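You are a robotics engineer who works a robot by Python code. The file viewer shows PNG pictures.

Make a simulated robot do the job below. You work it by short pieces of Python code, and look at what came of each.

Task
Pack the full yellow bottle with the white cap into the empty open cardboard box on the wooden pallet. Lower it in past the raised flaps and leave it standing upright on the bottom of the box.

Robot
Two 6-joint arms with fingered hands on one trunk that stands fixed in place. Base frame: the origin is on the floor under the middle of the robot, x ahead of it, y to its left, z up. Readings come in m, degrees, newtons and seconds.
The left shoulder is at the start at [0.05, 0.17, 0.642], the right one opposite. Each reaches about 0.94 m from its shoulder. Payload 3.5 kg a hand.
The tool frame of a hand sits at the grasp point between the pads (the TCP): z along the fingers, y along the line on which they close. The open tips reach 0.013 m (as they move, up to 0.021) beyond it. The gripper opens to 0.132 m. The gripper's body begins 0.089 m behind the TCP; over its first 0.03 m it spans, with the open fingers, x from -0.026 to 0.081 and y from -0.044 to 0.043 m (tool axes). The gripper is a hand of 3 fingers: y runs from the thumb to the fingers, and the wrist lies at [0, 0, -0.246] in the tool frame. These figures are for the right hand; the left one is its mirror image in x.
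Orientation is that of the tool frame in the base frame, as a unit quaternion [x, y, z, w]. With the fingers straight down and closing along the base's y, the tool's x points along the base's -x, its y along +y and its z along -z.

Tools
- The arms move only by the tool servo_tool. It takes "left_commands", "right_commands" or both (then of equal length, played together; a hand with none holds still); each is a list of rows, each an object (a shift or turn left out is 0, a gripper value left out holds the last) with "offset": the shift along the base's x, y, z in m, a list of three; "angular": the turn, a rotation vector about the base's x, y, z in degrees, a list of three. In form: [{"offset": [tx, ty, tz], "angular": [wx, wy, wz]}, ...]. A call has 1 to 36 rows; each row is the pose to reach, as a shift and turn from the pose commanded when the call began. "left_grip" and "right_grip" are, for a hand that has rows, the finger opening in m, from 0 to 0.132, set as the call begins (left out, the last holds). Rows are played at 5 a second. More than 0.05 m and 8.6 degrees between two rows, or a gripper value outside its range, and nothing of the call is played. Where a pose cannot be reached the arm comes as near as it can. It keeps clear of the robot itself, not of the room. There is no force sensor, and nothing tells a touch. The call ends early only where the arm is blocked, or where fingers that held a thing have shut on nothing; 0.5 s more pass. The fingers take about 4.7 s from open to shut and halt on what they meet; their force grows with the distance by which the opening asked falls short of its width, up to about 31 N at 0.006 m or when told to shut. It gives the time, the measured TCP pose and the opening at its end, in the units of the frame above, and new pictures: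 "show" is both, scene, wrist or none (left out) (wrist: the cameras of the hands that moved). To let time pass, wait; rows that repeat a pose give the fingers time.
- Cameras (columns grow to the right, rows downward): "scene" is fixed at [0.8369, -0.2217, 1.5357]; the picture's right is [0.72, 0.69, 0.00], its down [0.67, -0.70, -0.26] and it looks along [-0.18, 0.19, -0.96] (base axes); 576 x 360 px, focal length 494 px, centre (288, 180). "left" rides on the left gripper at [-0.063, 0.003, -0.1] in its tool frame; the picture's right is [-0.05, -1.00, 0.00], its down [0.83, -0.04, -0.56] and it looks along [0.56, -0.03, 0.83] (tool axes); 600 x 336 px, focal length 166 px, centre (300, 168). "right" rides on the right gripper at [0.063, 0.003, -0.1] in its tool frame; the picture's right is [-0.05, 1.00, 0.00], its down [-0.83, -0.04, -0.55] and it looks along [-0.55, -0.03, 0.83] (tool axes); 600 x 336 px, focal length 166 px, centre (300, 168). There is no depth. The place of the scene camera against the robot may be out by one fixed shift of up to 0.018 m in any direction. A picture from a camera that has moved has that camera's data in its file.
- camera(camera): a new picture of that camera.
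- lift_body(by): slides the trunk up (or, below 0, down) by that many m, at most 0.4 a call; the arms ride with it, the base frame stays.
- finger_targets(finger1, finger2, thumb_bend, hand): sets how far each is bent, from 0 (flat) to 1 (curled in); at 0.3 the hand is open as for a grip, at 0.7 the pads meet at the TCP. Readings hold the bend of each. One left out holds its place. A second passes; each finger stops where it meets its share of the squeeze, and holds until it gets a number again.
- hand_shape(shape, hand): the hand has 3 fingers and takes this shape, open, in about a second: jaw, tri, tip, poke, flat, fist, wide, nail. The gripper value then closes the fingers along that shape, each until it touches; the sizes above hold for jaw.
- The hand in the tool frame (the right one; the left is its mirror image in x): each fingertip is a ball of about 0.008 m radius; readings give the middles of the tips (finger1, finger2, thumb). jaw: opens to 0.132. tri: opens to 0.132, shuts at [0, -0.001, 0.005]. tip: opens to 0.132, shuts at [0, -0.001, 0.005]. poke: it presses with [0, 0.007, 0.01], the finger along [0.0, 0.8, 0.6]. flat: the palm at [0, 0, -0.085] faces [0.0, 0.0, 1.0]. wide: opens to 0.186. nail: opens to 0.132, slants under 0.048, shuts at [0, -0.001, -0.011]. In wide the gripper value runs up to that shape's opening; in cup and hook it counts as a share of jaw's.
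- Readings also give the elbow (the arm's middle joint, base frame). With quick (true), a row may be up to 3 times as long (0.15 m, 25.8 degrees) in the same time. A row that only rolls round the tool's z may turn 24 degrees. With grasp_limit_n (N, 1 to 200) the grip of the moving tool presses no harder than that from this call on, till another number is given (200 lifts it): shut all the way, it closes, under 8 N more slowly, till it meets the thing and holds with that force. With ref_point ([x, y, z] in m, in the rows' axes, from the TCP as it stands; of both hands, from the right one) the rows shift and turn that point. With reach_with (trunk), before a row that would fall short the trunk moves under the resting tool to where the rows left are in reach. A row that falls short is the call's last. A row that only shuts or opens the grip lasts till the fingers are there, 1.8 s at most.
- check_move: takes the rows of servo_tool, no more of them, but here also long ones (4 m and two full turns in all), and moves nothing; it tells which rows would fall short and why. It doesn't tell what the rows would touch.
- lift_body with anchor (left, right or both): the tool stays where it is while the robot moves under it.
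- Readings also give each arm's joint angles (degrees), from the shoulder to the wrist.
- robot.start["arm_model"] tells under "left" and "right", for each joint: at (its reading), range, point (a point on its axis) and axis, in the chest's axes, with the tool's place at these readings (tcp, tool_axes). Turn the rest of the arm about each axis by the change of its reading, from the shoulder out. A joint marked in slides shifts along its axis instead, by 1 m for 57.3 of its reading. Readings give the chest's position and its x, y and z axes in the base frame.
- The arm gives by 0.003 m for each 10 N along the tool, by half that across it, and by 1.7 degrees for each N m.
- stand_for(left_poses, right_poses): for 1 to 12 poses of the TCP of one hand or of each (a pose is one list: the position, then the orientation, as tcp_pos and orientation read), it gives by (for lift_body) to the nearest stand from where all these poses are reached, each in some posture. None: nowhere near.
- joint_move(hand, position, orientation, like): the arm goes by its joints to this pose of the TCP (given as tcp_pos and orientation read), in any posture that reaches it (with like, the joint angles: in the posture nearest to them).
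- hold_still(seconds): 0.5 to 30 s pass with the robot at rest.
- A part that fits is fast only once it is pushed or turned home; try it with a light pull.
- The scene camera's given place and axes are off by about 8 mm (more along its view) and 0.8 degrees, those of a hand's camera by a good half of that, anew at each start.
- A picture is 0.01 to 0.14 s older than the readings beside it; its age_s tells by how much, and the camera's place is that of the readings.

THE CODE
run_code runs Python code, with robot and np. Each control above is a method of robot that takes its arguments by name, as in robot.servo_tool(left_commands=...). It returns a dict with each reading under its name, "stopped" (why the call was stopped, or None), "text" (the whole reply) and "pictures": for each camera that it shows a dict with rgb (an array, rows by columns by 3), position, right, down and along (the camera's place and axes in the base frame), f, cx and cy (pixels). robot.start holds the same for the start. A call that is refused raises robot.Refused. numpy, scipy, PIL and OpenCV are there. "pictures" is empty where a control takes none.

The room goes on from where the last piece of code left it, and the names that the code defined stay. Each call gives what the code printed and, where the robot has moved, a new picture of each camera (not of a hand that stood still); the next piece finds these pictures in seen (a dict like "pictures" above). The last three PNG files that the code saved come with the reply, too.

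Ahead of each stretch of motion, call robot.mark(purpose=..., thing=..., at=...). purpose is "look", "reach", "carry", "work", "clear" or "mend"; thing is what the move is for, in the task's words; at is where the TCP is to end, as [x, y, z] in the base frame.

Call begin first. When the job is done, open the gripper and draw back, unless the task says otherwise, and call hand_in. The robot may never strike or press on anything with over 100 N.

Request:
begin()

```text
The code runs in /workdir/runs/start0.
time: 0.0
left_tcp_pos: [0.5325, 0.2128, 0.5207]
left_orientation: [0.0, 1.0, -0.001, 0.0]
left_opening: 0.1319
left_shape: jaw
left_bend: [0.3, 0.3, 0.3]
left_fingertips: [[-0.0111, 0.0739, 0.0045], [0.0125, 0.0744, 0.0058], [0.0002, -0.0749, 0.0036]]
left_joint angles: [5.1, 104.8, 0.0, 4.5, 0.0, -104.8, 84.8]
left_elbow: [0.4337, 0.2027, 0.7408]
right_tcp_pos: [0.4823, -0.31, 0.479]
right_orientation: [0.0, 1.0, -0.001, -0.001]
right_opening: 0.1318
right_shape: jaw
right_bend: [0.3, 0.3, 0.3]
right_fingertips: [[0.0121, 0.074, 0.0048], [-0.0122, 0.074, 0.005], [0.0002, -0.076, 0.0045]]
right_joint angles: [18.0, 100.7, 0.0, 2.4, 0.0, -100.7, -107.9]
right_elbow: [0.389, -0.2794, 0.7128]
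trunk travel left (down, up): [-0.127, 0.583]
chest position: [0.0009, 0.0001, 0.6397]
chest axes: [[1.0, -0.0004, -0.0008], [0.0004, 1.0, 0.0001], [0.0008, -0.0001, 1.0]]
at 0 s; pictures: scene, right, left
```

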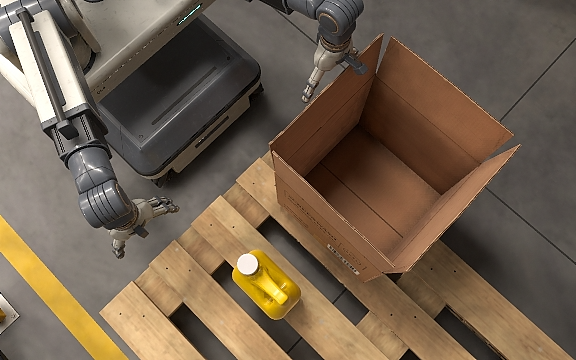

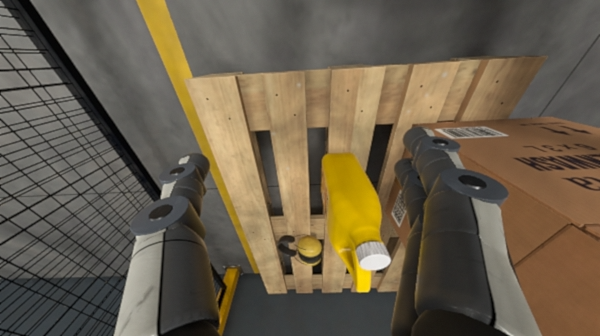

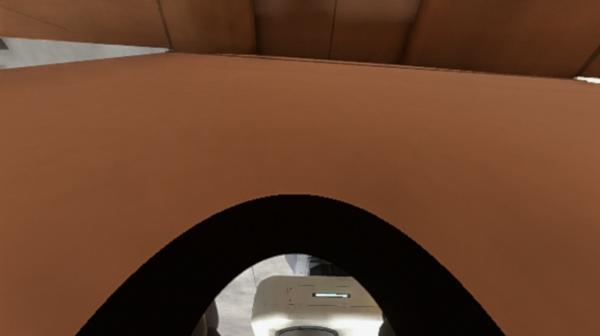

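```python
from PIL import Image
import json
S=robot.start
print(S.keys())
for k,p in S['pictures'].items():
    print(k,{a:(np.round(b,4).tolist() if a!='rgb' else b.shape) for a,b in p.items()})
print(S['arm_model'])
def up(p,name,s=3,box=None):
    im=Image.fromarray(p['rgb'].astype(np.uint8))
    if box: im=im.crop(box)
    im=im.resize((im.width*s,im.height*s),Image.LANCZOS); im.save(name)
up(S['pictures']['scene'],'scene.png');up(S['pictures']['right'],'right.png');up(S['pictures']['left'],'left.png',2)
```

```text
dict_keys(['stopped', 'text', 'time', 'left_tcp_pos', 'left_orientation', 'left_opening', 'left_shape', 'left_bend', 'left_fingertips', 'left_joint angles', 'left_elbow', 'right_tcp_pos', 'right_orientation', 'right_opening', 'right_shape', 'right_bend', 'right_fingertips', 'right_joint angles', 'right_elbow', 'trunk travel left (down, up)', 'chest position', 'chest axes', 'pictures', 'arm_model'])
scene {'position': [0.8369, -0.2217, 1.5357], 'right': [0.7228, 0.6911, 0.0], 'down': [0.6665, -0.697, -0.2644], 'along': [-0.1828, 0.1911, -0.9644], 'f': 494.5, 'cx': 288.0, 'cy': 180.0, 'age_s': 0.097, 'rgb': (360, 576, 3)}
right {'position': [0.418, -0.3065, 0.5812], 'right': [0.0536, 0.9986, 0.0003], 'down': [0.831, -0.0449, 0.5545], 'along': [0.5537, -0.0295, -0.8322], 'f': 165.9, 'cx': 300.0, 'cy': 168.0, 'age_s': 0.037, 'rgb': (336, 600, 3)}
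left {'position': [0.5952, 0.216, 0.6219], 'right': [0.0515, -0.9987, -0.0005], 'down': [-0.829, -0.043, 0.5575], 'along': [-0.5568, -0.0282, -0.8302], 'f': 165.9, 'cx': 300.0, 'cy': 168.0, 'age_s': 0.034, 'rgb': (336, 600, 3)}
{'left': {'at': [5.14, 104.76, 0.0, 4.53, 0.0, -104.76, 84.83], 'range': [[-107.0, 107.0], [38.0, 138.0], [0.0, 0.0], [0.0, 16.0], [-164.0, 164.0], [-115.0, 115.0], [-172.0, 172.0]], 'point': [[0.0496, 0.1701, -0.1292], [0.0495, 0.1701, 0.0008], [0.3384, 0.1961, 0.0774], [0.4337, 0.2047, 0.1027], [0.4337, 0.2047, 0.1027], [0.53, 0.2133, 0.1283], [0.5301, 0.2133, 0.0633]], 'axis': [[-0.0008, 0.0001, 1.0], [0.0896, -0.996, 0.0002], [0.0, 0.0, 0.0], [0.9629, 0.0867, 0.2555], [-0.9629, -0.0867, -0.2555], [0.0896, -0.996, 0.0002], [-0.0008, 0.0001, 1.0]], 'slides': [False, False, False, True, False, False, False], 'tcp': [0.5302, 0.2133, -0.1181], 'tool_axes': [[-1.0, 0.0004, -0.0008], [0.0004, 1.0, -0.0001], [0.0008, -0.0001, -1.0]]}, 'right': {'at': [17.95, 100.75, 0.0, 2.39, 0.0, -100.75, -107.93], 'range': [[-107.0, 107.0], [38.0, 138.0], [0.0, 0.0], [0.0, 16.0], [-164.0, 164.0], [-115.0, 115.0], [-172.0, 172.0]], 'point': [[0.0496, -0.1699, -0.1292], [0.0495, -0.1699, 0.0008], [0.3298, -0.2608, 0.057], [0.3875, -0.2794, 0.0685], [0.3875, -0.2794, 0.0685], [0.4809, -0.3097, 0.0873], [0.481, -0.3097, 0.0223]], 'axis': [[0.0008, -0.0001, -1.0], [-0.3082, -0.9513, -0.0001], [0.0, 0.0, 0.0], [0.9345, -0.3028, 0.1872], [0.9345, -0.3028, 0.1872], [-0.3082, -0.9513, -0.0001], [0.0008, -0.0002, -1.0]], 'slides': [False, False, False, True, False, False, False], 'tcp': [0.4811, -0.3098, -0.1591], 'tool_axes': [[-1.0, 0.0005, -0.0008], [0.0005, 1.0, -0.0002], [0.0008, -0.0002, -1.0]]}}
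at 0 s; pictures: scene.png, right.png, left.png
```

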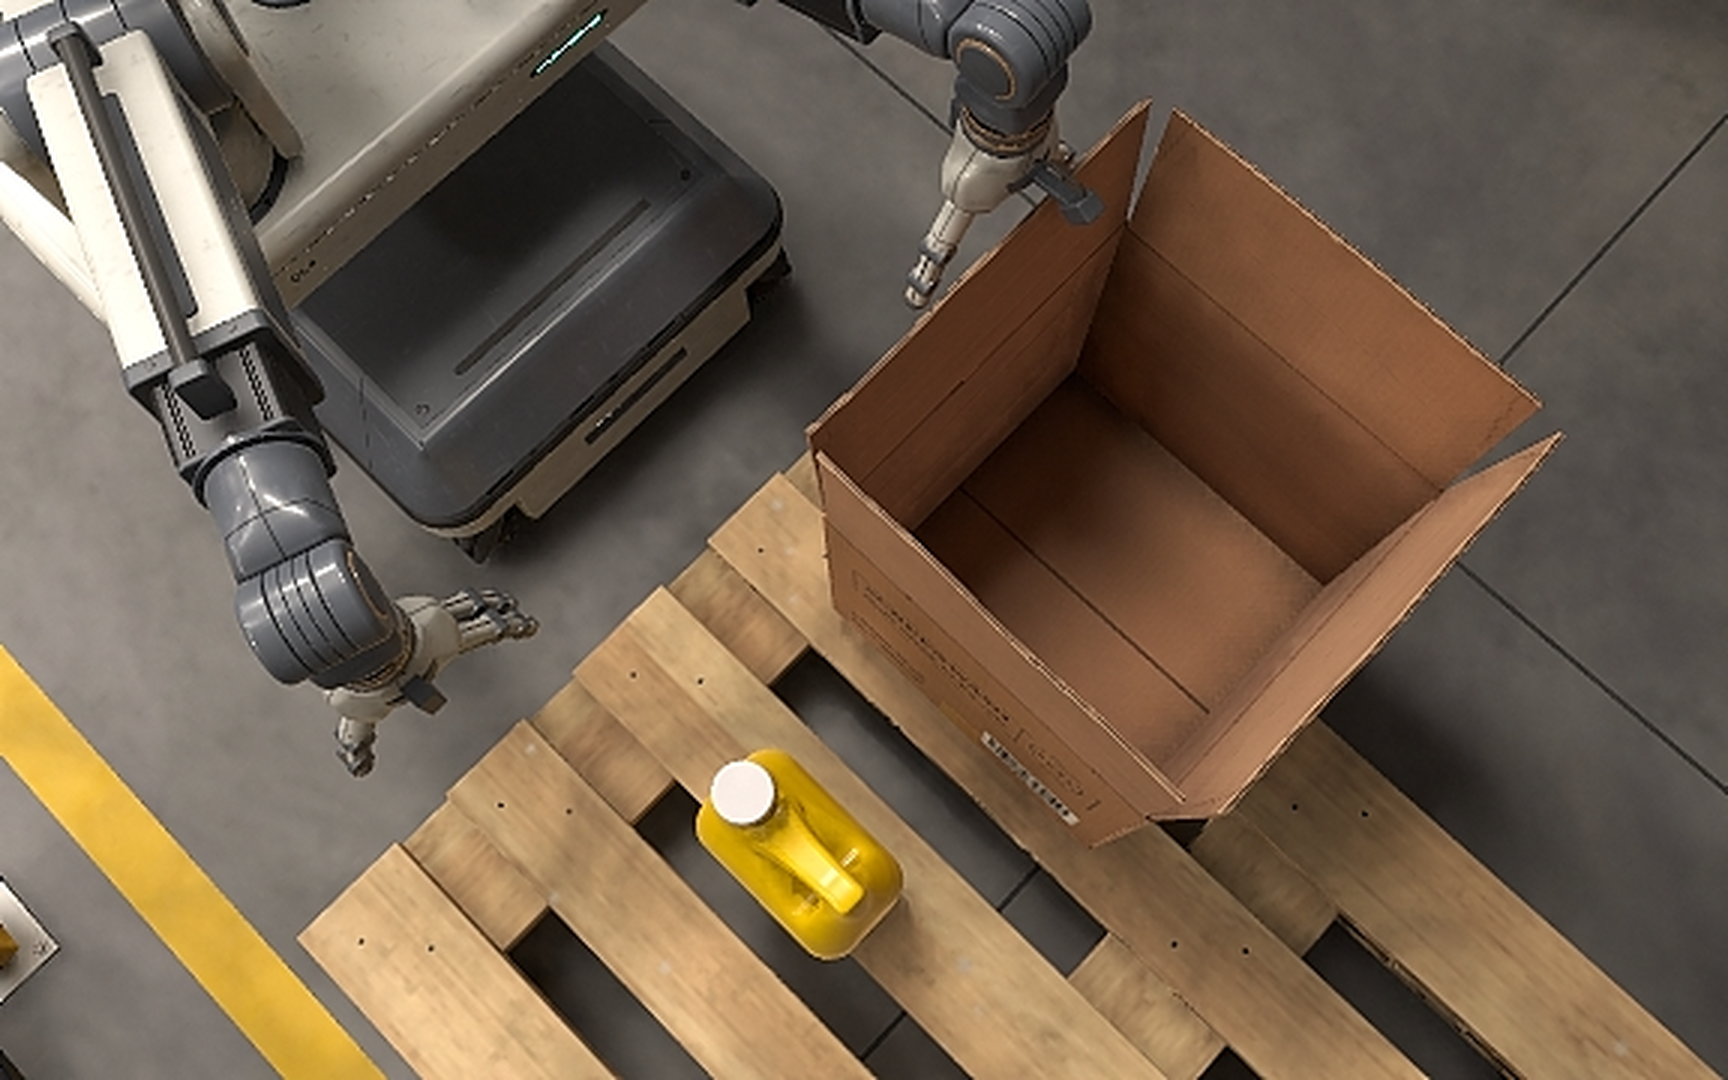

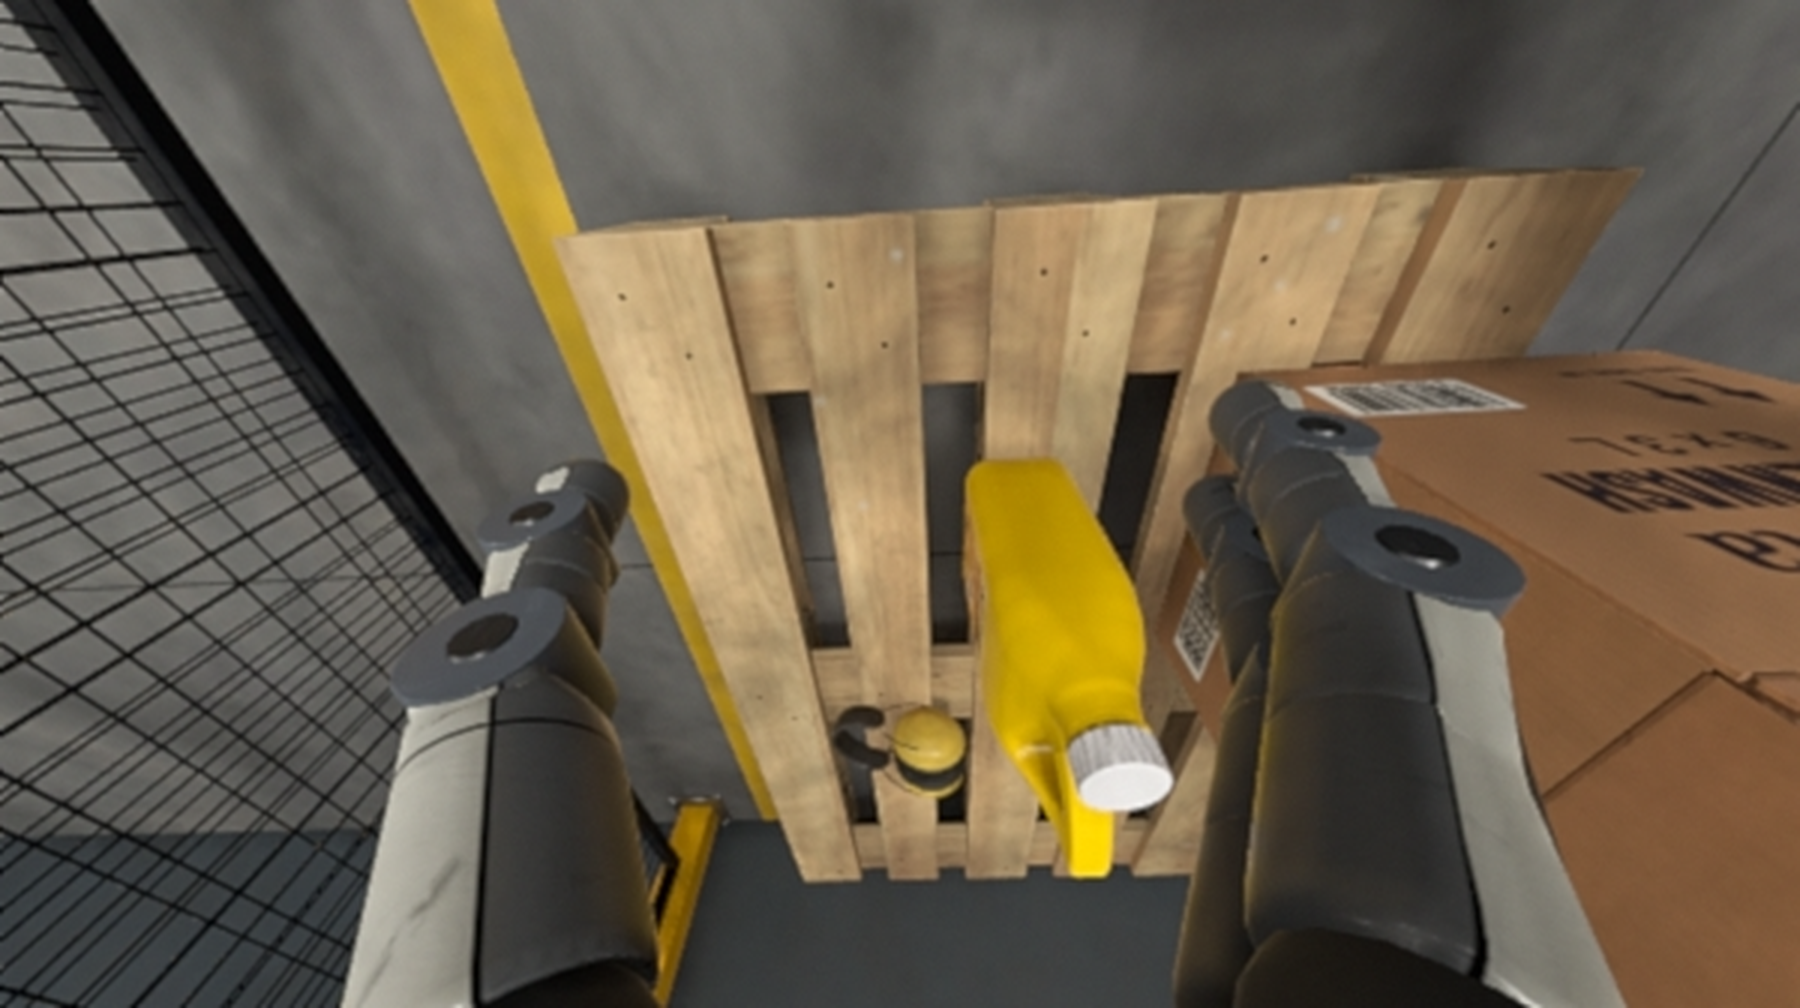

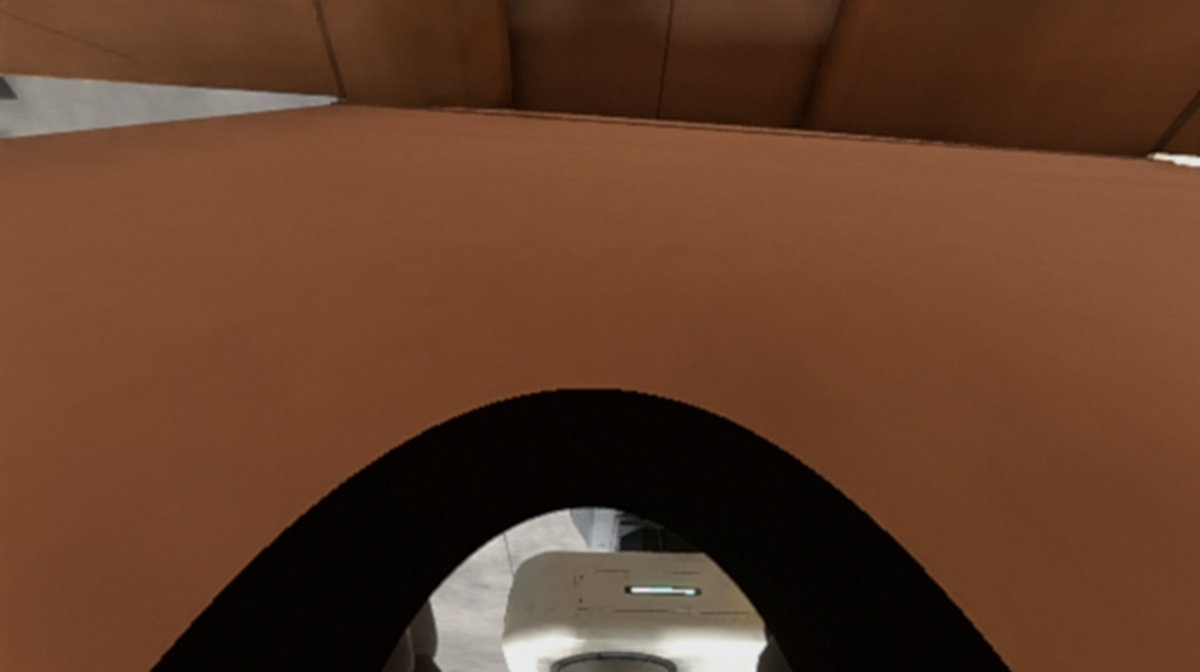

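```python
def ray(p,u,v,s=1):
    u=(u+0.5)/s-0.5 if s!=1 else u; v=(v+0.5)/s-0.5 if s!=1 else v
    d=np.array(p['along'])+np.array(p['right'])*(u+0.5-p['cx'])/p['f']+np.array(p['down'])*(v+0.5-p['cy'])/p['f']
    return np.array(p['position'],float),d/np.linalg.norm(d)
def tri(*rs):
    A=np.zeros((3,3));b=np.zeros(3)
    for o,d in rs:
        M=np.eye(3)-np.outer(d,d);A+=M;b+=M@o
    X=np.linalg.solve(A,b)
    return X,[float(np.linalg.norm(np.cross(X-o,d))) for o,d in rs]
def atz(r,z):
    o,d=r;return o+d*(z-o[2])/d[2]
def proj(p,X):
    q=np.array(X)-np.array(p['position']);z=q@np.array(p['along'])
    return np.array([p['cx']+p['f']*(q@np.array(p['right']))/z-0.5,p['cy']+p['f']*(q@np.array(p['down']))/z-0.5])
np.set_printoptions(precision=4,suppress=True)
sc=S['pictures']['scene'];rc=S['pictures']['right'];lc=S['pictures']['left']
pairs={'n1':((361,941),(622,297)),'n2':((431,948),(688,356)),'n3':((501,805),(829,285)),'n4':((569,811),(884,344)),'n5':((633,675),(1044,271)),'n6':((701,681),(1085,333)),'n7':((761,550),(1264,259)),'corner':((298,938),(554,238)),'cap':((743,792),(1125,785)),'handle_end':((850,900),(1090,873))}
for k,(a,b) in pairs.items():
    print(k,*tri(ray(sc,*a,3),ray(rc,*b,3)))
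up(sc,'a.png',10,(215,235,315,330));up(rc,'b.png',7,(300,135,420,305));up(sc,'c.png',5,(255,20,535,300))
```

```text
n1 [ 0.4973 -0.5412  0.1307] [0.006507412131193226, 0.006507412131193166]
n2 [ 0.5493 -0.5012  0.1285] [0.005522202276838409, 0.0055222022768382775]
n3 [ 0.4978 -0.3696  0.1089] [0.0033065885309772423, 0.003306588530977226]
n4 [ 0.5501 -0.3265  0.1138] [0.0013894211101074107, 0.0013894211101073985]
n5 [ 0.4976 -0.1894  0.113 ] [0.004055877392633203, 0.004055877392633086]
n6 [ 0.5506 -0.1482  0.1191] [0.004076739691197241, 0.004076739691197163]
n7 [ 0.4989 -0.0155  0.1287] [0.00729786491711874, 0.007297864917118815]
corner [ 0.4522 -0.5792  0.1309] [0.007374635531264905, 0.007374635531264827]
cap [ 0.6977 -0.2023  0.443 ] [0.0017959824151851603, 0.0017959824151851217]
handle_end [ 0.8074 -0.2038  0.4439] [0.001610931670137522, 0.001610931670137589]
at 0 s; pictures: a.png, b.png, c.png
```

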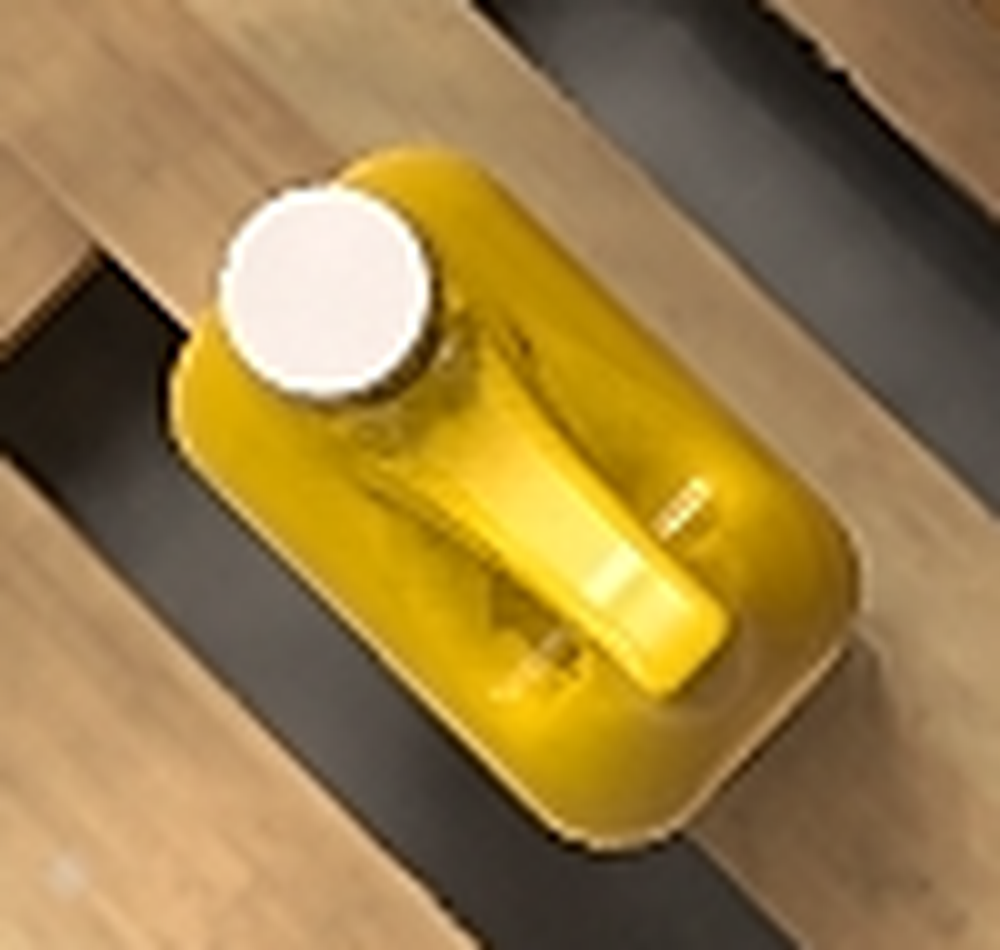

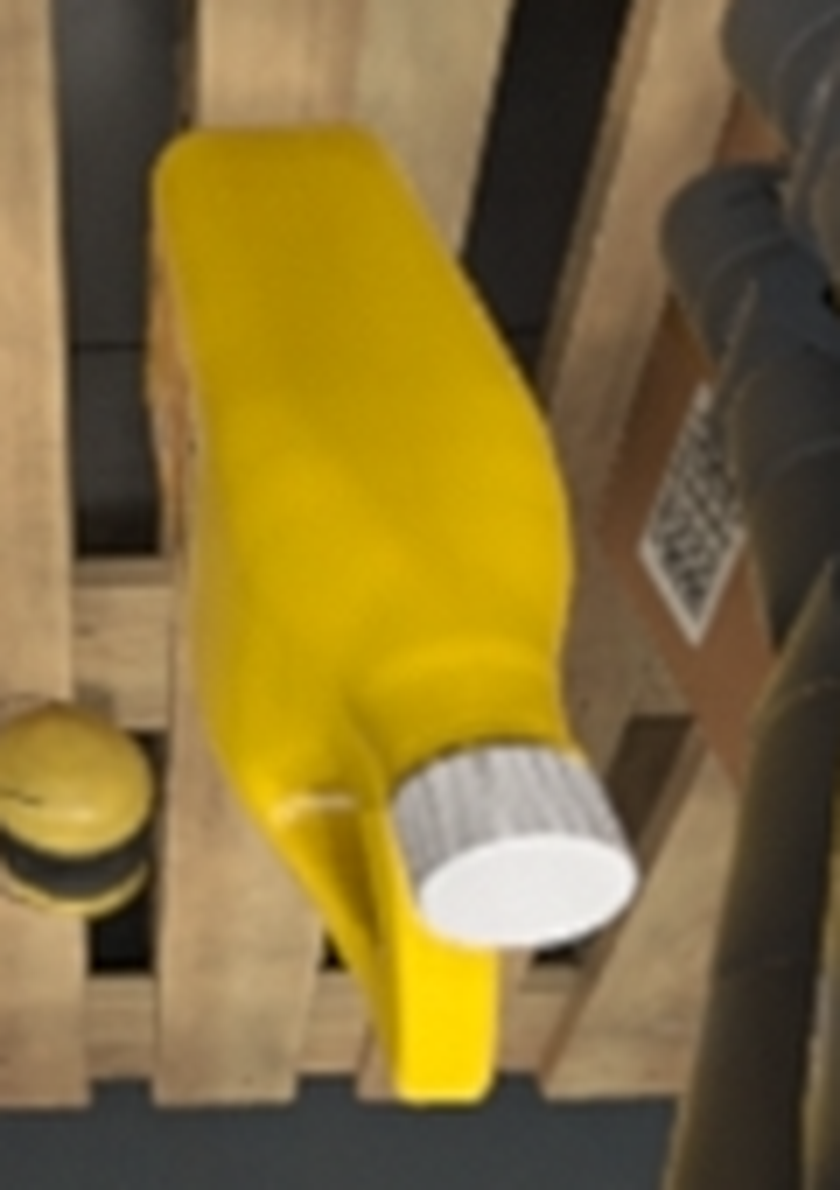

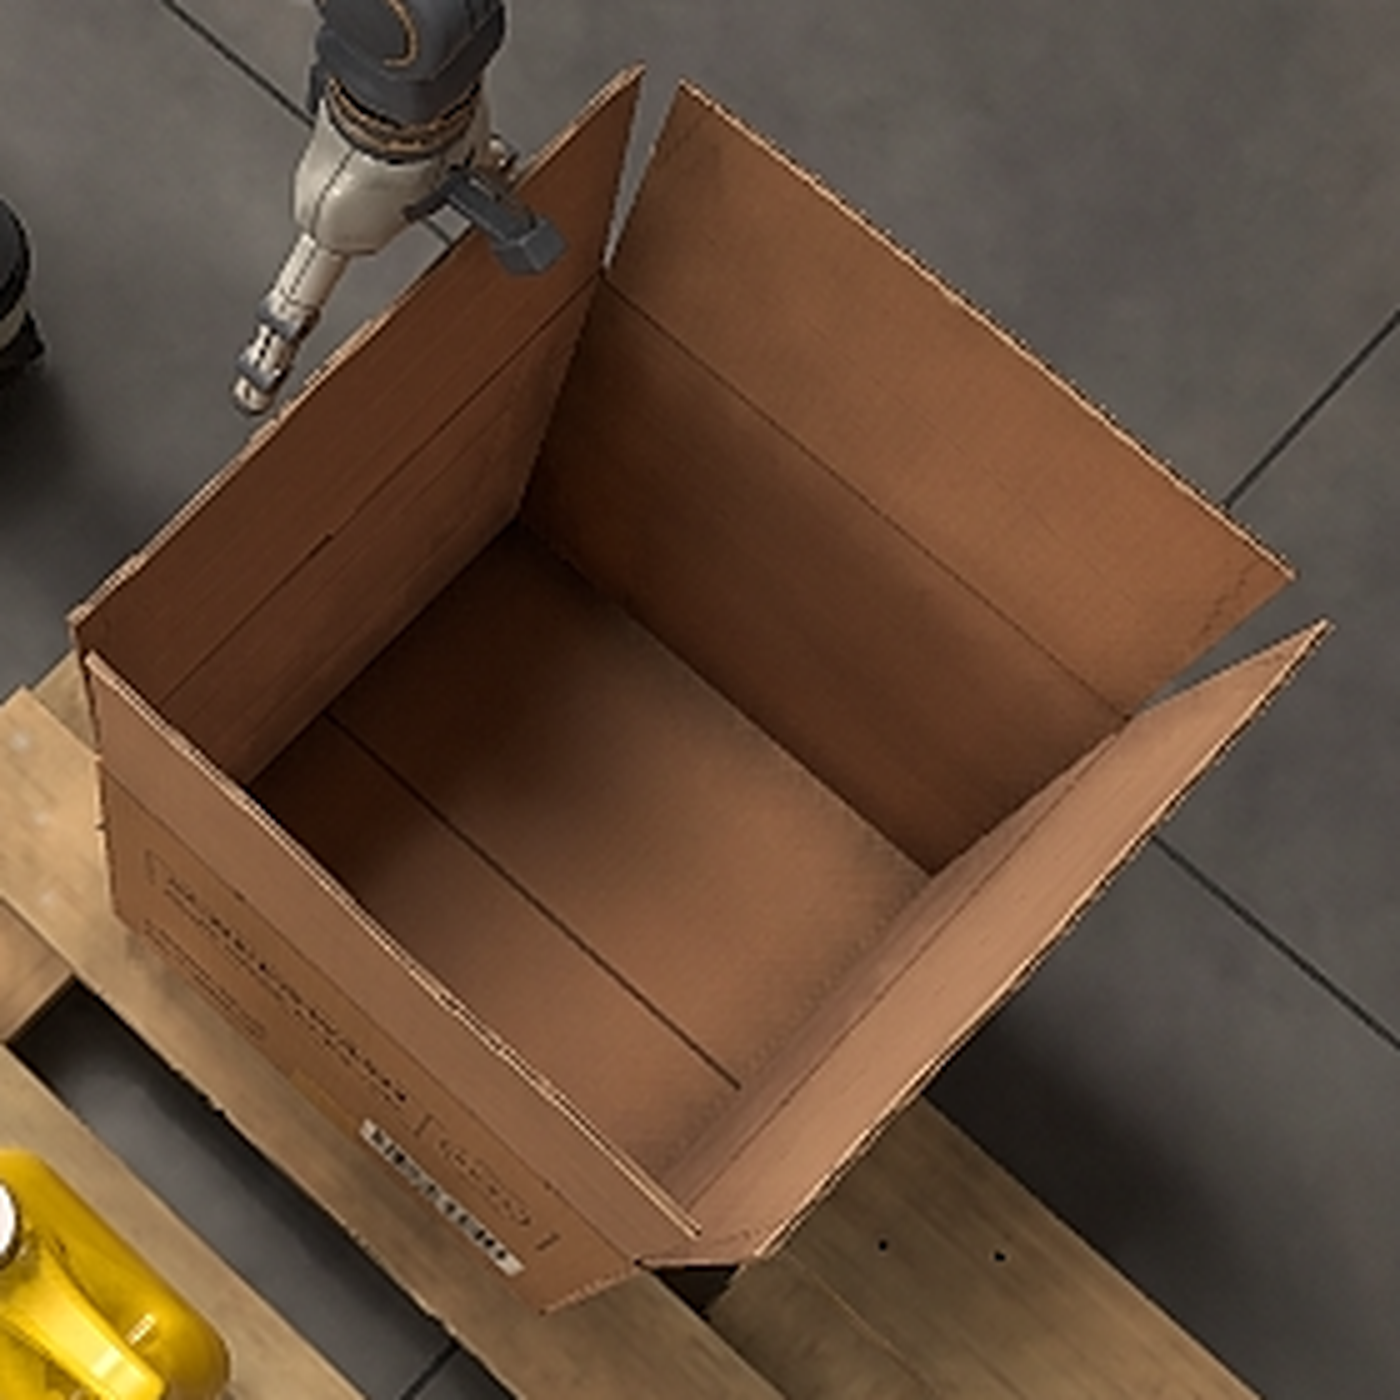

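```python
def avg(cam,n=8):
    ps=[robot.camera(camera=cam)['pictures'][cam] for i in range(n)]
    p=dict(ps[0]);p['rgb']=np.mean([q['rgb'].astype(float) for q in ps],0);return p
sc0=avg('scene');rc0=avg('right');lc0=avg('left',3)
print(rc0['position'],rc0['along'])
from PIL import ImageDraw
def upg(p,name,s,box,step=10,gamma=1.0,pts=None,lines=None):
    a=(255*(np.clip(p['rgb'],0,255)/255.)**gamma).astype(np.uint8)
    im=Image.fromarray(a).crop(box);im=im.resize((im.width*s,im.height*s),Image.BICUBIC)
    d=ImageDraw.Draw(im)
    f=lambda u,v:((u+0.5-box[0])*s,(v+0.5-box[1])*s)
    if step:
        for u in range(-(-box[0]//step)*step,box[2],step):
            x,_=f(u,0);d.line([(x,0),(x,8)],fill=(0,255,255));d.text((x+2,8),str(u),fill=(0,255,255))
            for v in range(-(-box[1]//step)*step,box[3],step):
                x,y=f(u,v);d.rectangle([x-1,y-1,x,y],fill=(0,255,255))
        for v in range(-(-box[1]//step)*step,box[3],step):
            _,y=f(0,v);d.text((2,y-5),str(v),fill=(0,255,255))
    for q in (pts if pts is not None else []):
        x,y=f(*q);d.ellipse([x-3,y-3,x+3,y+3],outline=(255,0,0))
    for L in (lines or []):
        d.line([f(*q) for q in L],fill=(0,255,0))
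    im.save(name)
from scipy.spatial.transform import Rotation as R
def tips(S,h):
    return np.array(S[h+'_tcp_pos'])+R.from_quat(S[h+'_orientation']).apply(S[h+'_fingertips'])
P=[proj(sc,X) for X in list(tips(S,'right'))+list(tips(S,'left'))+[rc['position'],lc['position']]]
print(P)
upg(sc0,'a.png',10,(70,160,200,275),pts=P)
upg(sc0,'b.png',10,(280,0,410,120),pts=P)
upg(rc0,'c.png',3,(0,0,600,336),step=20,pts=[proj(rc,X) for X in tips(S,'right')])
```

```text
[ 0.418  -0.3065  0.5812] [ 0.5537 -0.0295 -0.8322]
[array([162.5504, 200.5206]), array([170.0786, 208.0209]), array([114.3535, 253.7097]), array([348.2604,  57.3101]), array([340.7069,  51.0918]), array([300.1686,  97.1093]), array([105.3128, 195.7727]), array([350.1244,  69.4554])]
at 0 s; pictures: a.png, b.png, c.png
```

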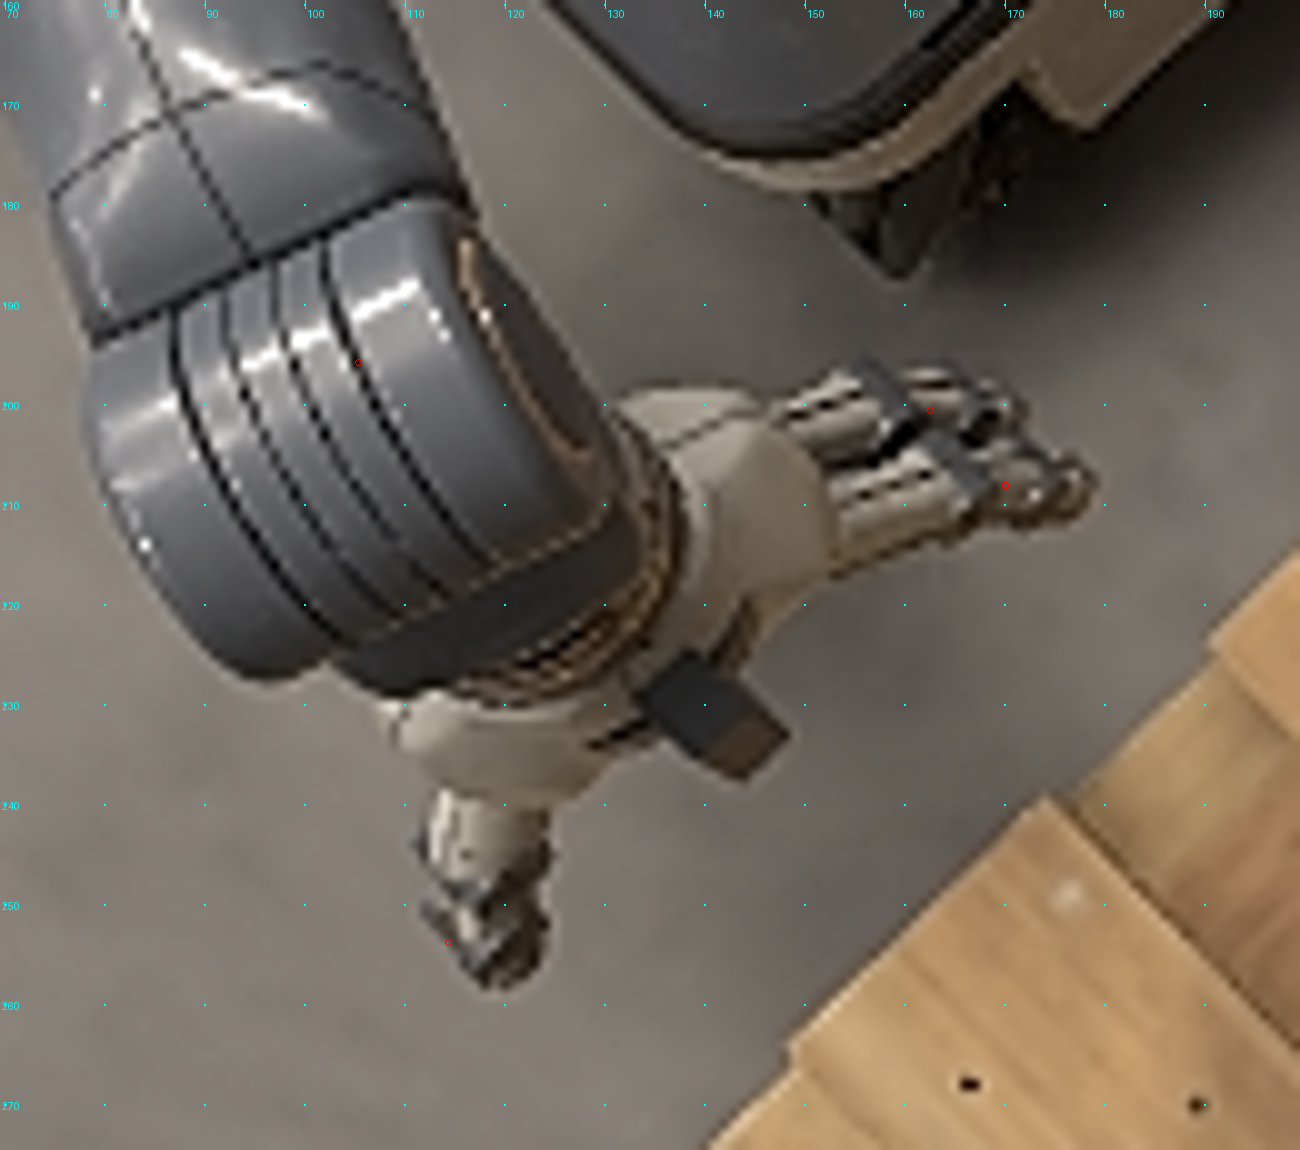

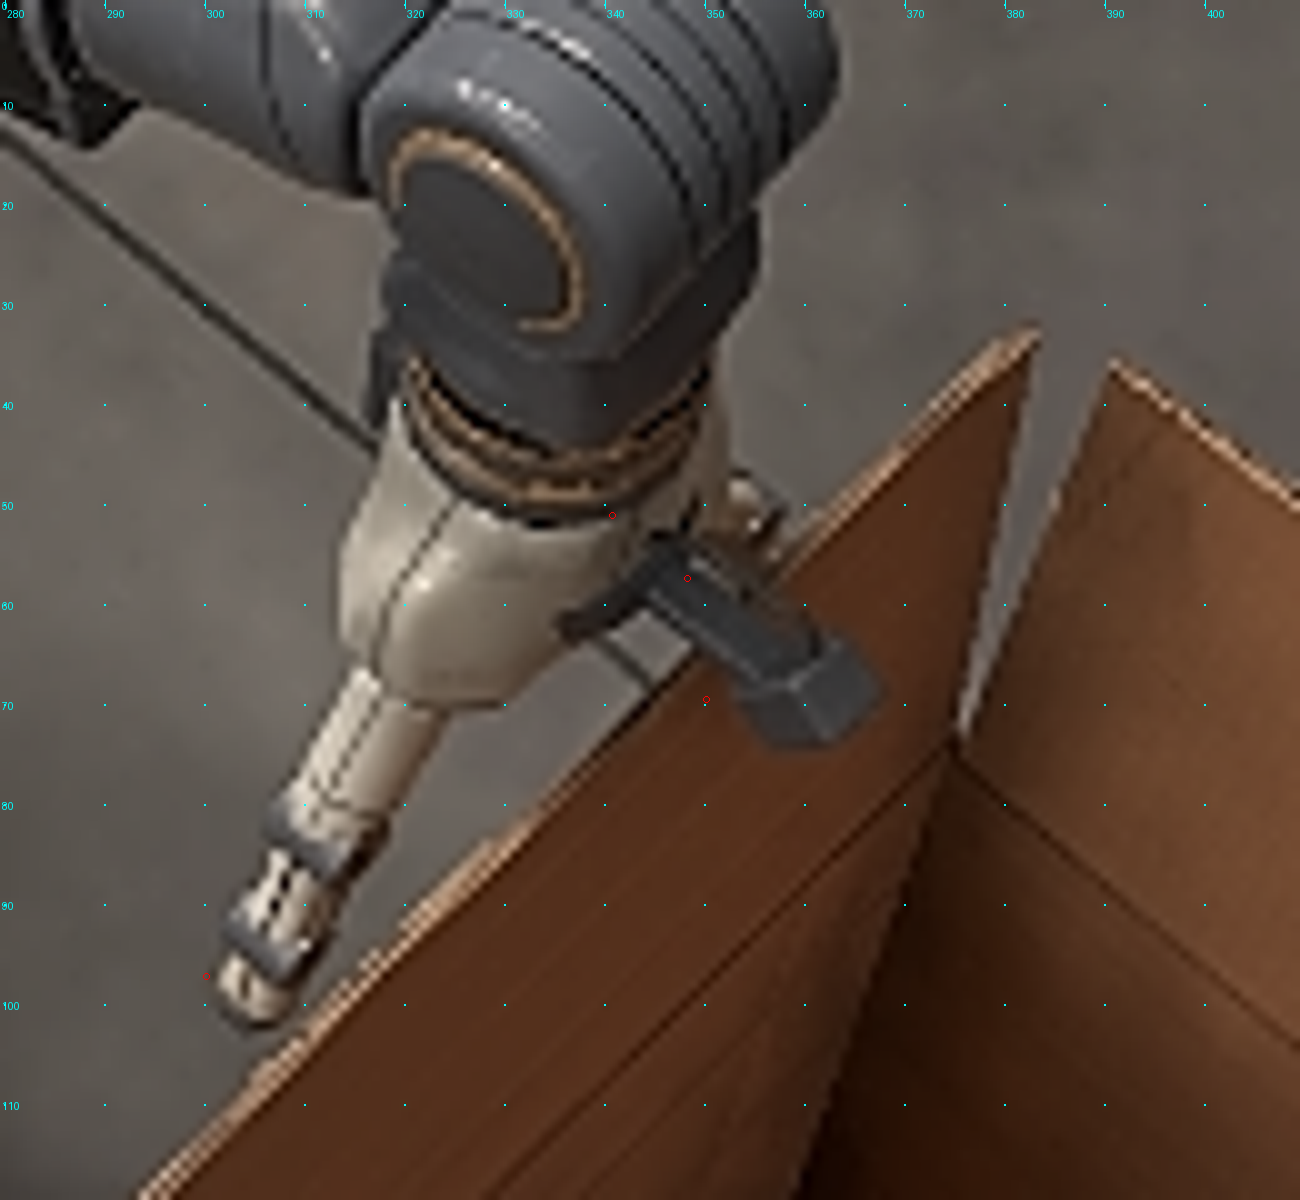

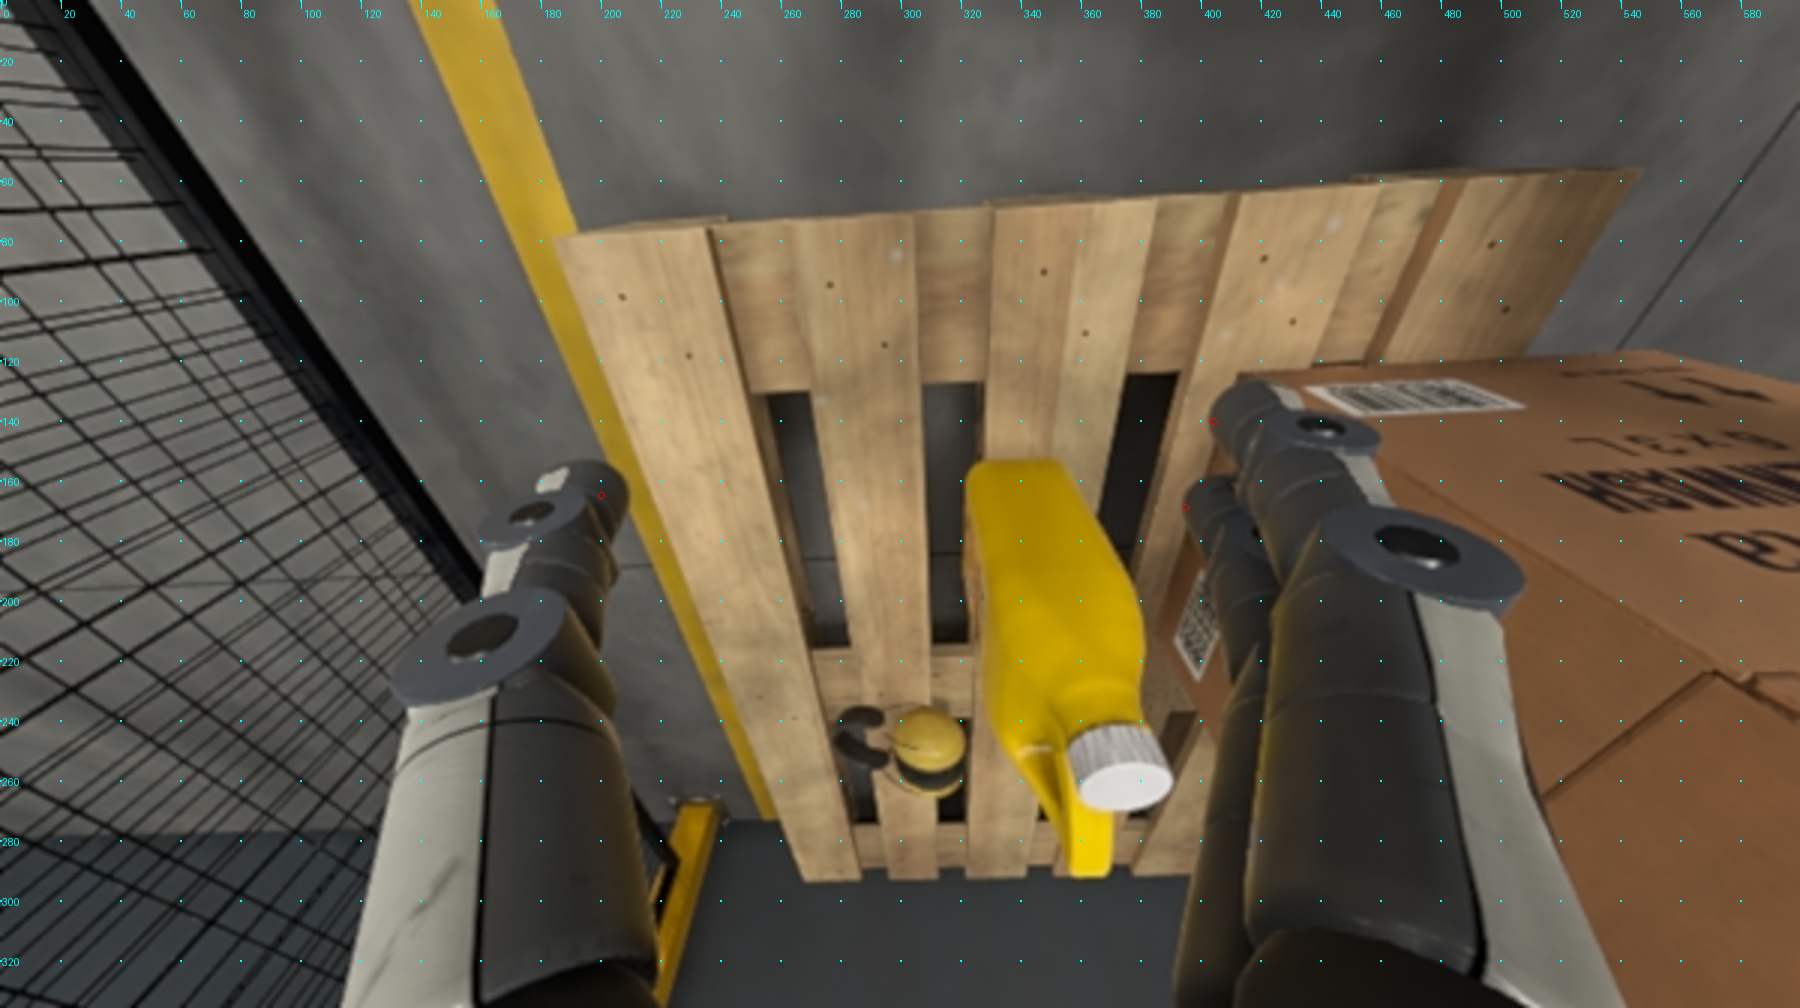

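```python
from scipy.optimize import least_squares
n3=lambda q:(np.array(q,float)+0.5)/3-0.5
def dark(p,q,r=2):
    g=p['rgb'].mean(2);u,v=np.round(q).astype(int)
    w=g[v-r:v+r+1,u-r:u+r+1];w=np.clip(np.median(w)-w-6,0,None)
    yy,xx=np.mgrid[v-r:v+r+1,u-r:u+r+1]
    return np.array([(w*xx).sum(),(w*yy).sum()])/w.sum()
pl=[(dark(sc0,n3(pairs[k][0])),dark(rc0,n3(pairs[k][1])),0.25) for k in ['n1','n2','n3','n4','n5','n6','n7']]
for a,b in [((298,938),(554,238)),((399,843),(707,227)),((523,719),(914,213)),((573,670),(992,208)),((662,585),(1157,198)),((707,541),(1241,193)),((780,472),(1380,184)),((530,748),(896,255)),((778,503),(1333,223)),((790,551),(1280,287))]:
    pl.append((n3(a),n3(b),0.7))
free=[(np.array([215+32.6-.5,235+29.1-.5]),np.array([300+528/7-.5,135+890/7-.5]),0.4),(np.array([215+69.3-.5,235+65.3-.5]),np.array([300+443/7-.5,135+1102/7-.5]),1.0)]
tipobs=[(tips(S,'right')[1],(175.5,208.5)),(tips(S,'right')[0],(168.3,201)),(tips(S,'right')[2],(119.7,254.5)),(tips(S,'left')[2],(305,98.3))]
def adj(p,x):
    q=dict(p);Rm=R.from_rotvec(x[3:6])
    q['position']=np.array(p['position'])+x[:3]
    for k in('right','down','along'):q[k]=Rm.apply(np.array(p[k],float))
    q['f']=p['f']*(1+x[6]);q['k']=x[7];return q
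def proj(p,X):
    q=np.array(X)-np.array(p['position']);z=q@np.array(p['along'])
    a=(q@np.array(p['right']))/z;b=(q@np.array(p['down']))/z;m=1+p.get('k',0)*(a*a+b*b)
    return np.stack([p['cx']+p['f']*a*m-0.5,p['cy']+p['f']*b*m-0.5],-1)
def ray(p,u,v):
    a0=(u+0.5-p['cx'])/p['f'];b0=(v+0.5-p['cy'])/p['f'];a,b=a0,b0
    for i in range(20):
        m=1+p.get('k',0)*(a*a+b*b);a,b=a0/m,b0/m
    d=np.array(p['along'])+np.array(p['right'])*a+np.array(p['down'])*b
    return np.array(p['position'],float),d/np.linalg.norm(d)
def solve(sf,sk):
    def res(x):
        A=adj(sc0,x[:8]);B=adj(rc0,x[8:16]);z=x[16];r=[]
        r+=list(x[:3]/0.012)+list(x[3:6]/np.radians(.6))+[x[6]/sf,x[7]/sk]
        r+=list(x[8:11]/0.004)+list(x[11:14]/np.radians(.4))+[x[14]/sf,x[15]/sk]
        i=17
        for a,b,s in pl:
            X=[x[i],x[i+1],z];i+=2;r+=list((proj(A,X)-a)/s)+list((proj(B,X)-b)/s)
        for a,b,s in free:
            X=x[i:i+3];i+=3;r+=list((proj(A,X)-a)/s)+list((proj(B,X)-b)/s)
        for X,a in tipobs:r+=list((proj(A,X)-a)/0.8)
        for X,a in zip(tips(S,'right'),[(415.5,138.5),(405,168.5),(197,164)]):r+=list((proj(B,X)-a)/3)
        return np.array(r)
    x0=np.r_[np.zeros(16),0.13,np.concatenate([atz(ray(sc0,*a),.13)[:2] for a,b,s in pl]),[.7,-.2,.44,.8,-.2,.44]]
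    o=least_squares(res,x0,x_scale=0.01);x=o.x
    print('cost',o.cost,'\n',x[:8],'\n',x[8:16],'z',x[16],'\n',x[-6:],np.sqrt(np.diag(np.linalg.inv(o.jac.T@o.jac)))[[16,-6,-5,-4]]);print(np.round(o.fun,1))
    return x
xa=solve(1e-5,1e-5);xb=solve(0.02,0.05)
```

```text
cost 10.377277990310942 
 [ 0.0018 -0.0033  0.0004 -0.002   0.0099  0.0038 -0.      0.    ] 
 [ 0.0039 -0.0026 -0.0057 -0.0028 -0.0005 -0.0053  0.      0.    ] z 0.144843049178568 
 [ 0.6886 -0.2099  0.4443  0.8004 -0.2106  0.444 ] [0.0031 0.0014 0.0012 0.0022]
[ 0.1 -0.3  0.  -0.2  0.9  0.4 -0.   0.   1.  -0.6 -1.4 -0.4 -0.1 -0.8
  0.   0.  -0.  -0.1 -0.   0.1  0.1  0.2  0.1 -0.3  0.1  0.2  0.  -0.2
  0.   0.1  0.  -0.1  0.5 -0.  -0.4 -0.3  0.2 -0.1 -0.2 -0.1  0.3 -0.2
 -0.3 -0.2  0.  -0.5 -0.3  0.4 -0.7 -1.1 -0.2  1.  -0.2 -0.6 -0.2  0.4
 -1.5  1.   1.4  0.3 -0.6 -0.1  0.3  0.4 -0.5  0.1  0.3  0.3 -0.9 -0.1
  0.4  0.6  0.1  0.3  0.1 -0.2 -0.3  0.4  0.3  0.1  0.4 -0.1 -0.3 -0.3
  0.2 -0.4 -0.3  0.1 -0.2  0.3  0.3 -0.1 -0.1  0.5 -0.5  0.5  0.2 -0.2
  0.3  0.2  0.1 -0.4 -0.1 -0.2  0.5  0.1]
cost 9.456843112073106 
 [-0.0023 -0.0047  0.0009 -0.0008  0.006   0.0033 -0.0012  0.013 ] 
 [ 0.0029 -0.0029 -0.0039 -0.0012  0.0025 -0.0049  0.0133  0.0021] z 0.14168346730838507 
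 [ 0.6886 -0.2102  0.4427  0.8005 -0.2109  0.4413] [0.0049 0.0014 0.0012 0.0026]
[-0.2 -0.4  0.1 -0.1  0.6  0.3 -0.1  0.3  0.7 -0.7 -1.  -0.2  0.4 -0.7
  0.7  0.  -0.1  0.   0.1 -0.   0.3  0.2 -0.1 -0.3  0.2  0.1 -0.  -0.2
  0.1  0.  -0.1 -0.1  0.6 -0.1 -0.4 -0.3  0.2 -0.1 -0.2 -0.1  0.3  0.
 -0.1 -0.2 -0.1 -0.4 -0.2  0.4 -0.8 -1.1 -0.1  1.  -0.2 -0.7 -0.2  0.4
 -1.5  0.9  1.4  0.3 -0.6 -0.2  0.2  0.4 -0.5  0.1  0.3  0.3 -0.9 -0.1
  0.4  0.6  0.2  0.2  0.  -0.2 -0.3  0.4  0.4  0.1  0.4 -0.  -0.3 -0.3
  0.2 -0.3 -0.2  0.1 -0.2  0.3  0.3 -0.1 -0.2  0.4 -0.5  0.4 -0.1 -0.3
  0.3  0.2 -0.1 -0.2 -0.2 -0.1  0.7  0.2]
at 0 s; pictures: none, as the robot has not moved
```

```python
SC=adj(sc0,xa[:8]);RC=adj(rc0,xa[8:16]);ZP=0.144
c5=lambda q:np.array([255+q[0]/5-.5,20+q[1]/5-.5])
n2=lambda q:(np.array(q,float)+0.5)/2-0.5
def boxpts(x):
    cx,cy,yaw,a,b,H,L1,L2,an,al,af,ar=x
    P={}
    for n,(sx,sy) in dict(nr=(-1,-1),nl=(-1,1),fl=(1,1),fr=(1,-1)).items():
        P['b'+n]=[sx*a,sy*b,0];P['i'+n]=[sx*(a-.003),sy*(b-.003),0.008];P['t'+n]=[sx*a,sy*b,H]
        t=an if sx<0 else af
        P['x'+n]=[sx*(a+L1*np.sin(t)),sy*(b-.003),H+L1*np.cos(t)]
        t=ar if sy<0 else al
        P['y'+n]=[sx*(a-.003),sy*(b+L2*np.sin(t)),H+L2*np.cos(t)]
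    Rm=R.from_euler('z',yaw)
    return {k:Rm.apply(v)+[cx,cy,ZP] for k,v in P.items()}
obs=[(SC,k,c5(q)) for k,q in dict(bnr=(113,912),bfr=(543,1310),inl=(520,520),ifl=(932,875),tnl=(603,274),tfl=(1130,717),tfr=(640,1262),tnr=(100,762),xnr=(75,620),xnl=(640,66),ynl=(683,80),yfl=(1293,575),xfl=(1330,625),xfr=(757,1255),ynr=(92,657),yfr=(698,1232)).items()]
obs+=[(RC,'bnr',n3((1238,373))),(RC,'tnr',n3((1718,672))),(RC,'bnl',n3((1655,350))),(lc0,'tnl',n2((342,99))),(lc0,'tnr',n2((1150,155)))]
def rb(x):
    P=boxpts(x);return np.concatenate([(proj(c,P[k])-q)*(0.25 if c is lc0 else 1) for c,k,q in obs])
o=least_squares(rb,[.77,.16,0,.18,.17,.3,.15,.15,.1,.1,.1,.1]);BX=o.x;print(BX,np.degrees(BX[[2,8,9,10,11]]),np.round(o.fun,1))
BP=boxpts(BX)
for k,v in BP.items():print(k,v)
print('jug base front',atz(ray(RC,300+200/7,135+128/7),ZP),atz(ray(RC,300+365/7,135+125/7),ZP))
c10=lambda q:(215+q[0]/10-.5,235+q[1]/10-.5)
for z in (.30,.35):
  print(z,[atz(ray(SC,*c10(q)),z)[:2] for q in [(200,460),(540,820),(490,180),(830,520),(190,335),(345,180),(700,820),(840,655)]])
print('handle',[atz(ray(SC,*c10(q)),.44)[:2] for q in [(655,695),(728,618),(560,600),(630,510),(480,525),(560,425),(400,460),(495,345)]])
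print('cap dia',np.linalg.norm(atz(ray(SC,*c10((220,290))),.444)-atz(ray(SC,*c10((432,290))),.444)))
upg(RC,'a.png',14,(320,215,400,300),step=5,gamma=1.3);upg(SC,'b.png',14,(225,243,308,325),step=5,gamma=1.3)
```

```text
[ 0.7516  0.1508 -0.0031  0.1618  0.1726  0.314   0.1641  0.1571  0.0694
  0.0518  0.1161  0.0218] [-0.1775  3.9786  2.9658  6.6543  1.2484] [ 1.2  1.  -1.   0.9  0.3 -0.6  0.3 -0.2  0.2 -1.3  1.6 -0.9 -0.4  0.4
  0.2  0.1 -0.7 -0.1  0.5  0.4 -0.   0.2 -0.2 -0.4 -0.6 -0.4  0.9  0.
 -1.   0.6  0.6 -0.9 -0.9  0.6  0.5 -1.  -4.   1.1 -0.8  1.4 -1.6  0.9]
bnr [ 0.5893 -0.0214  0.144 ]
inr [ 0.5923 -0.0184  0.152 ]
tnr [ 0.5893 -0.0214  0.458 ]
xnr [ 0.5779 -0.0183  0.6217]
ynr [ 0.5923 -0.0248  0.615 ]
bnl [0.5904 0.3239 0.144 ]
inl [0.5934 0.3209 0.152 ]
tnl [0.5904 0.3239 0.458 ]
xnl [0.579  0.3209 0.6217]
ynl [0.5934 0.332  0.6148]
bfl [0.914  0.3229 0.144 ]
ifl [0.911  0.3199 0.152 ]
tfl [0.914  0.3229 0.458 ]
xfl [0.933  0.3198 0.621 ]
yfl [0.911  0.331  0.6148]
bfr [ 0.9129 -0.0224  0.144 ]
ifr [ 0.9099 -0.0194  0.152 ]
tfr [ 0.9129 -0.0224  0.458 ]
xfr [ 0.9319 -0.0194  0.621 ]
yfr [ 0.9099 -0.0258  0.615 ]
jug base front [ 0.6638 -0.2383  0.144 ] [ 0.6663 -0.169   0.144 ]
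0.3 [array([ 0.6757, -0.2588]), array([ 0.7957, -0.2616]), array([ 0.6788, -0.1606]), array([ 0.7972, -0.1619]), array([ 0.6522, -0.2393]), array([ 0.6527, -0.1857]), array([ 0.8235, -0.2348]), array([ 0.8211, -0.1835])]
0.35 [array([ 0.6823, -0.2574]), array([ 0.7974, -0.2601]), array([ 0.6853, -0.1632]), array([ 0.7989, -0.1645]), array([ 0.6597, -0.2387]), array([ 0.6603, -0.1873]), array([ 0.8241, -0.2344]), array([ 0.8218, -0.1851])]
handle [array([ 0.8002, -0.2218]), array([ 0.8003, -0.1993]), array([ 0.7715, -0.2218]), array([ 0.7691, -0.1976]), array([ 0.7479, -0.2225]), array([ 0.7454, -0.1952]), array([ 0.7256, -0.2247]), array([ 0.7231, -0.1928])]
cap dia 0.04648063293193322
at 0 s; pictures: a.png, b.png
```

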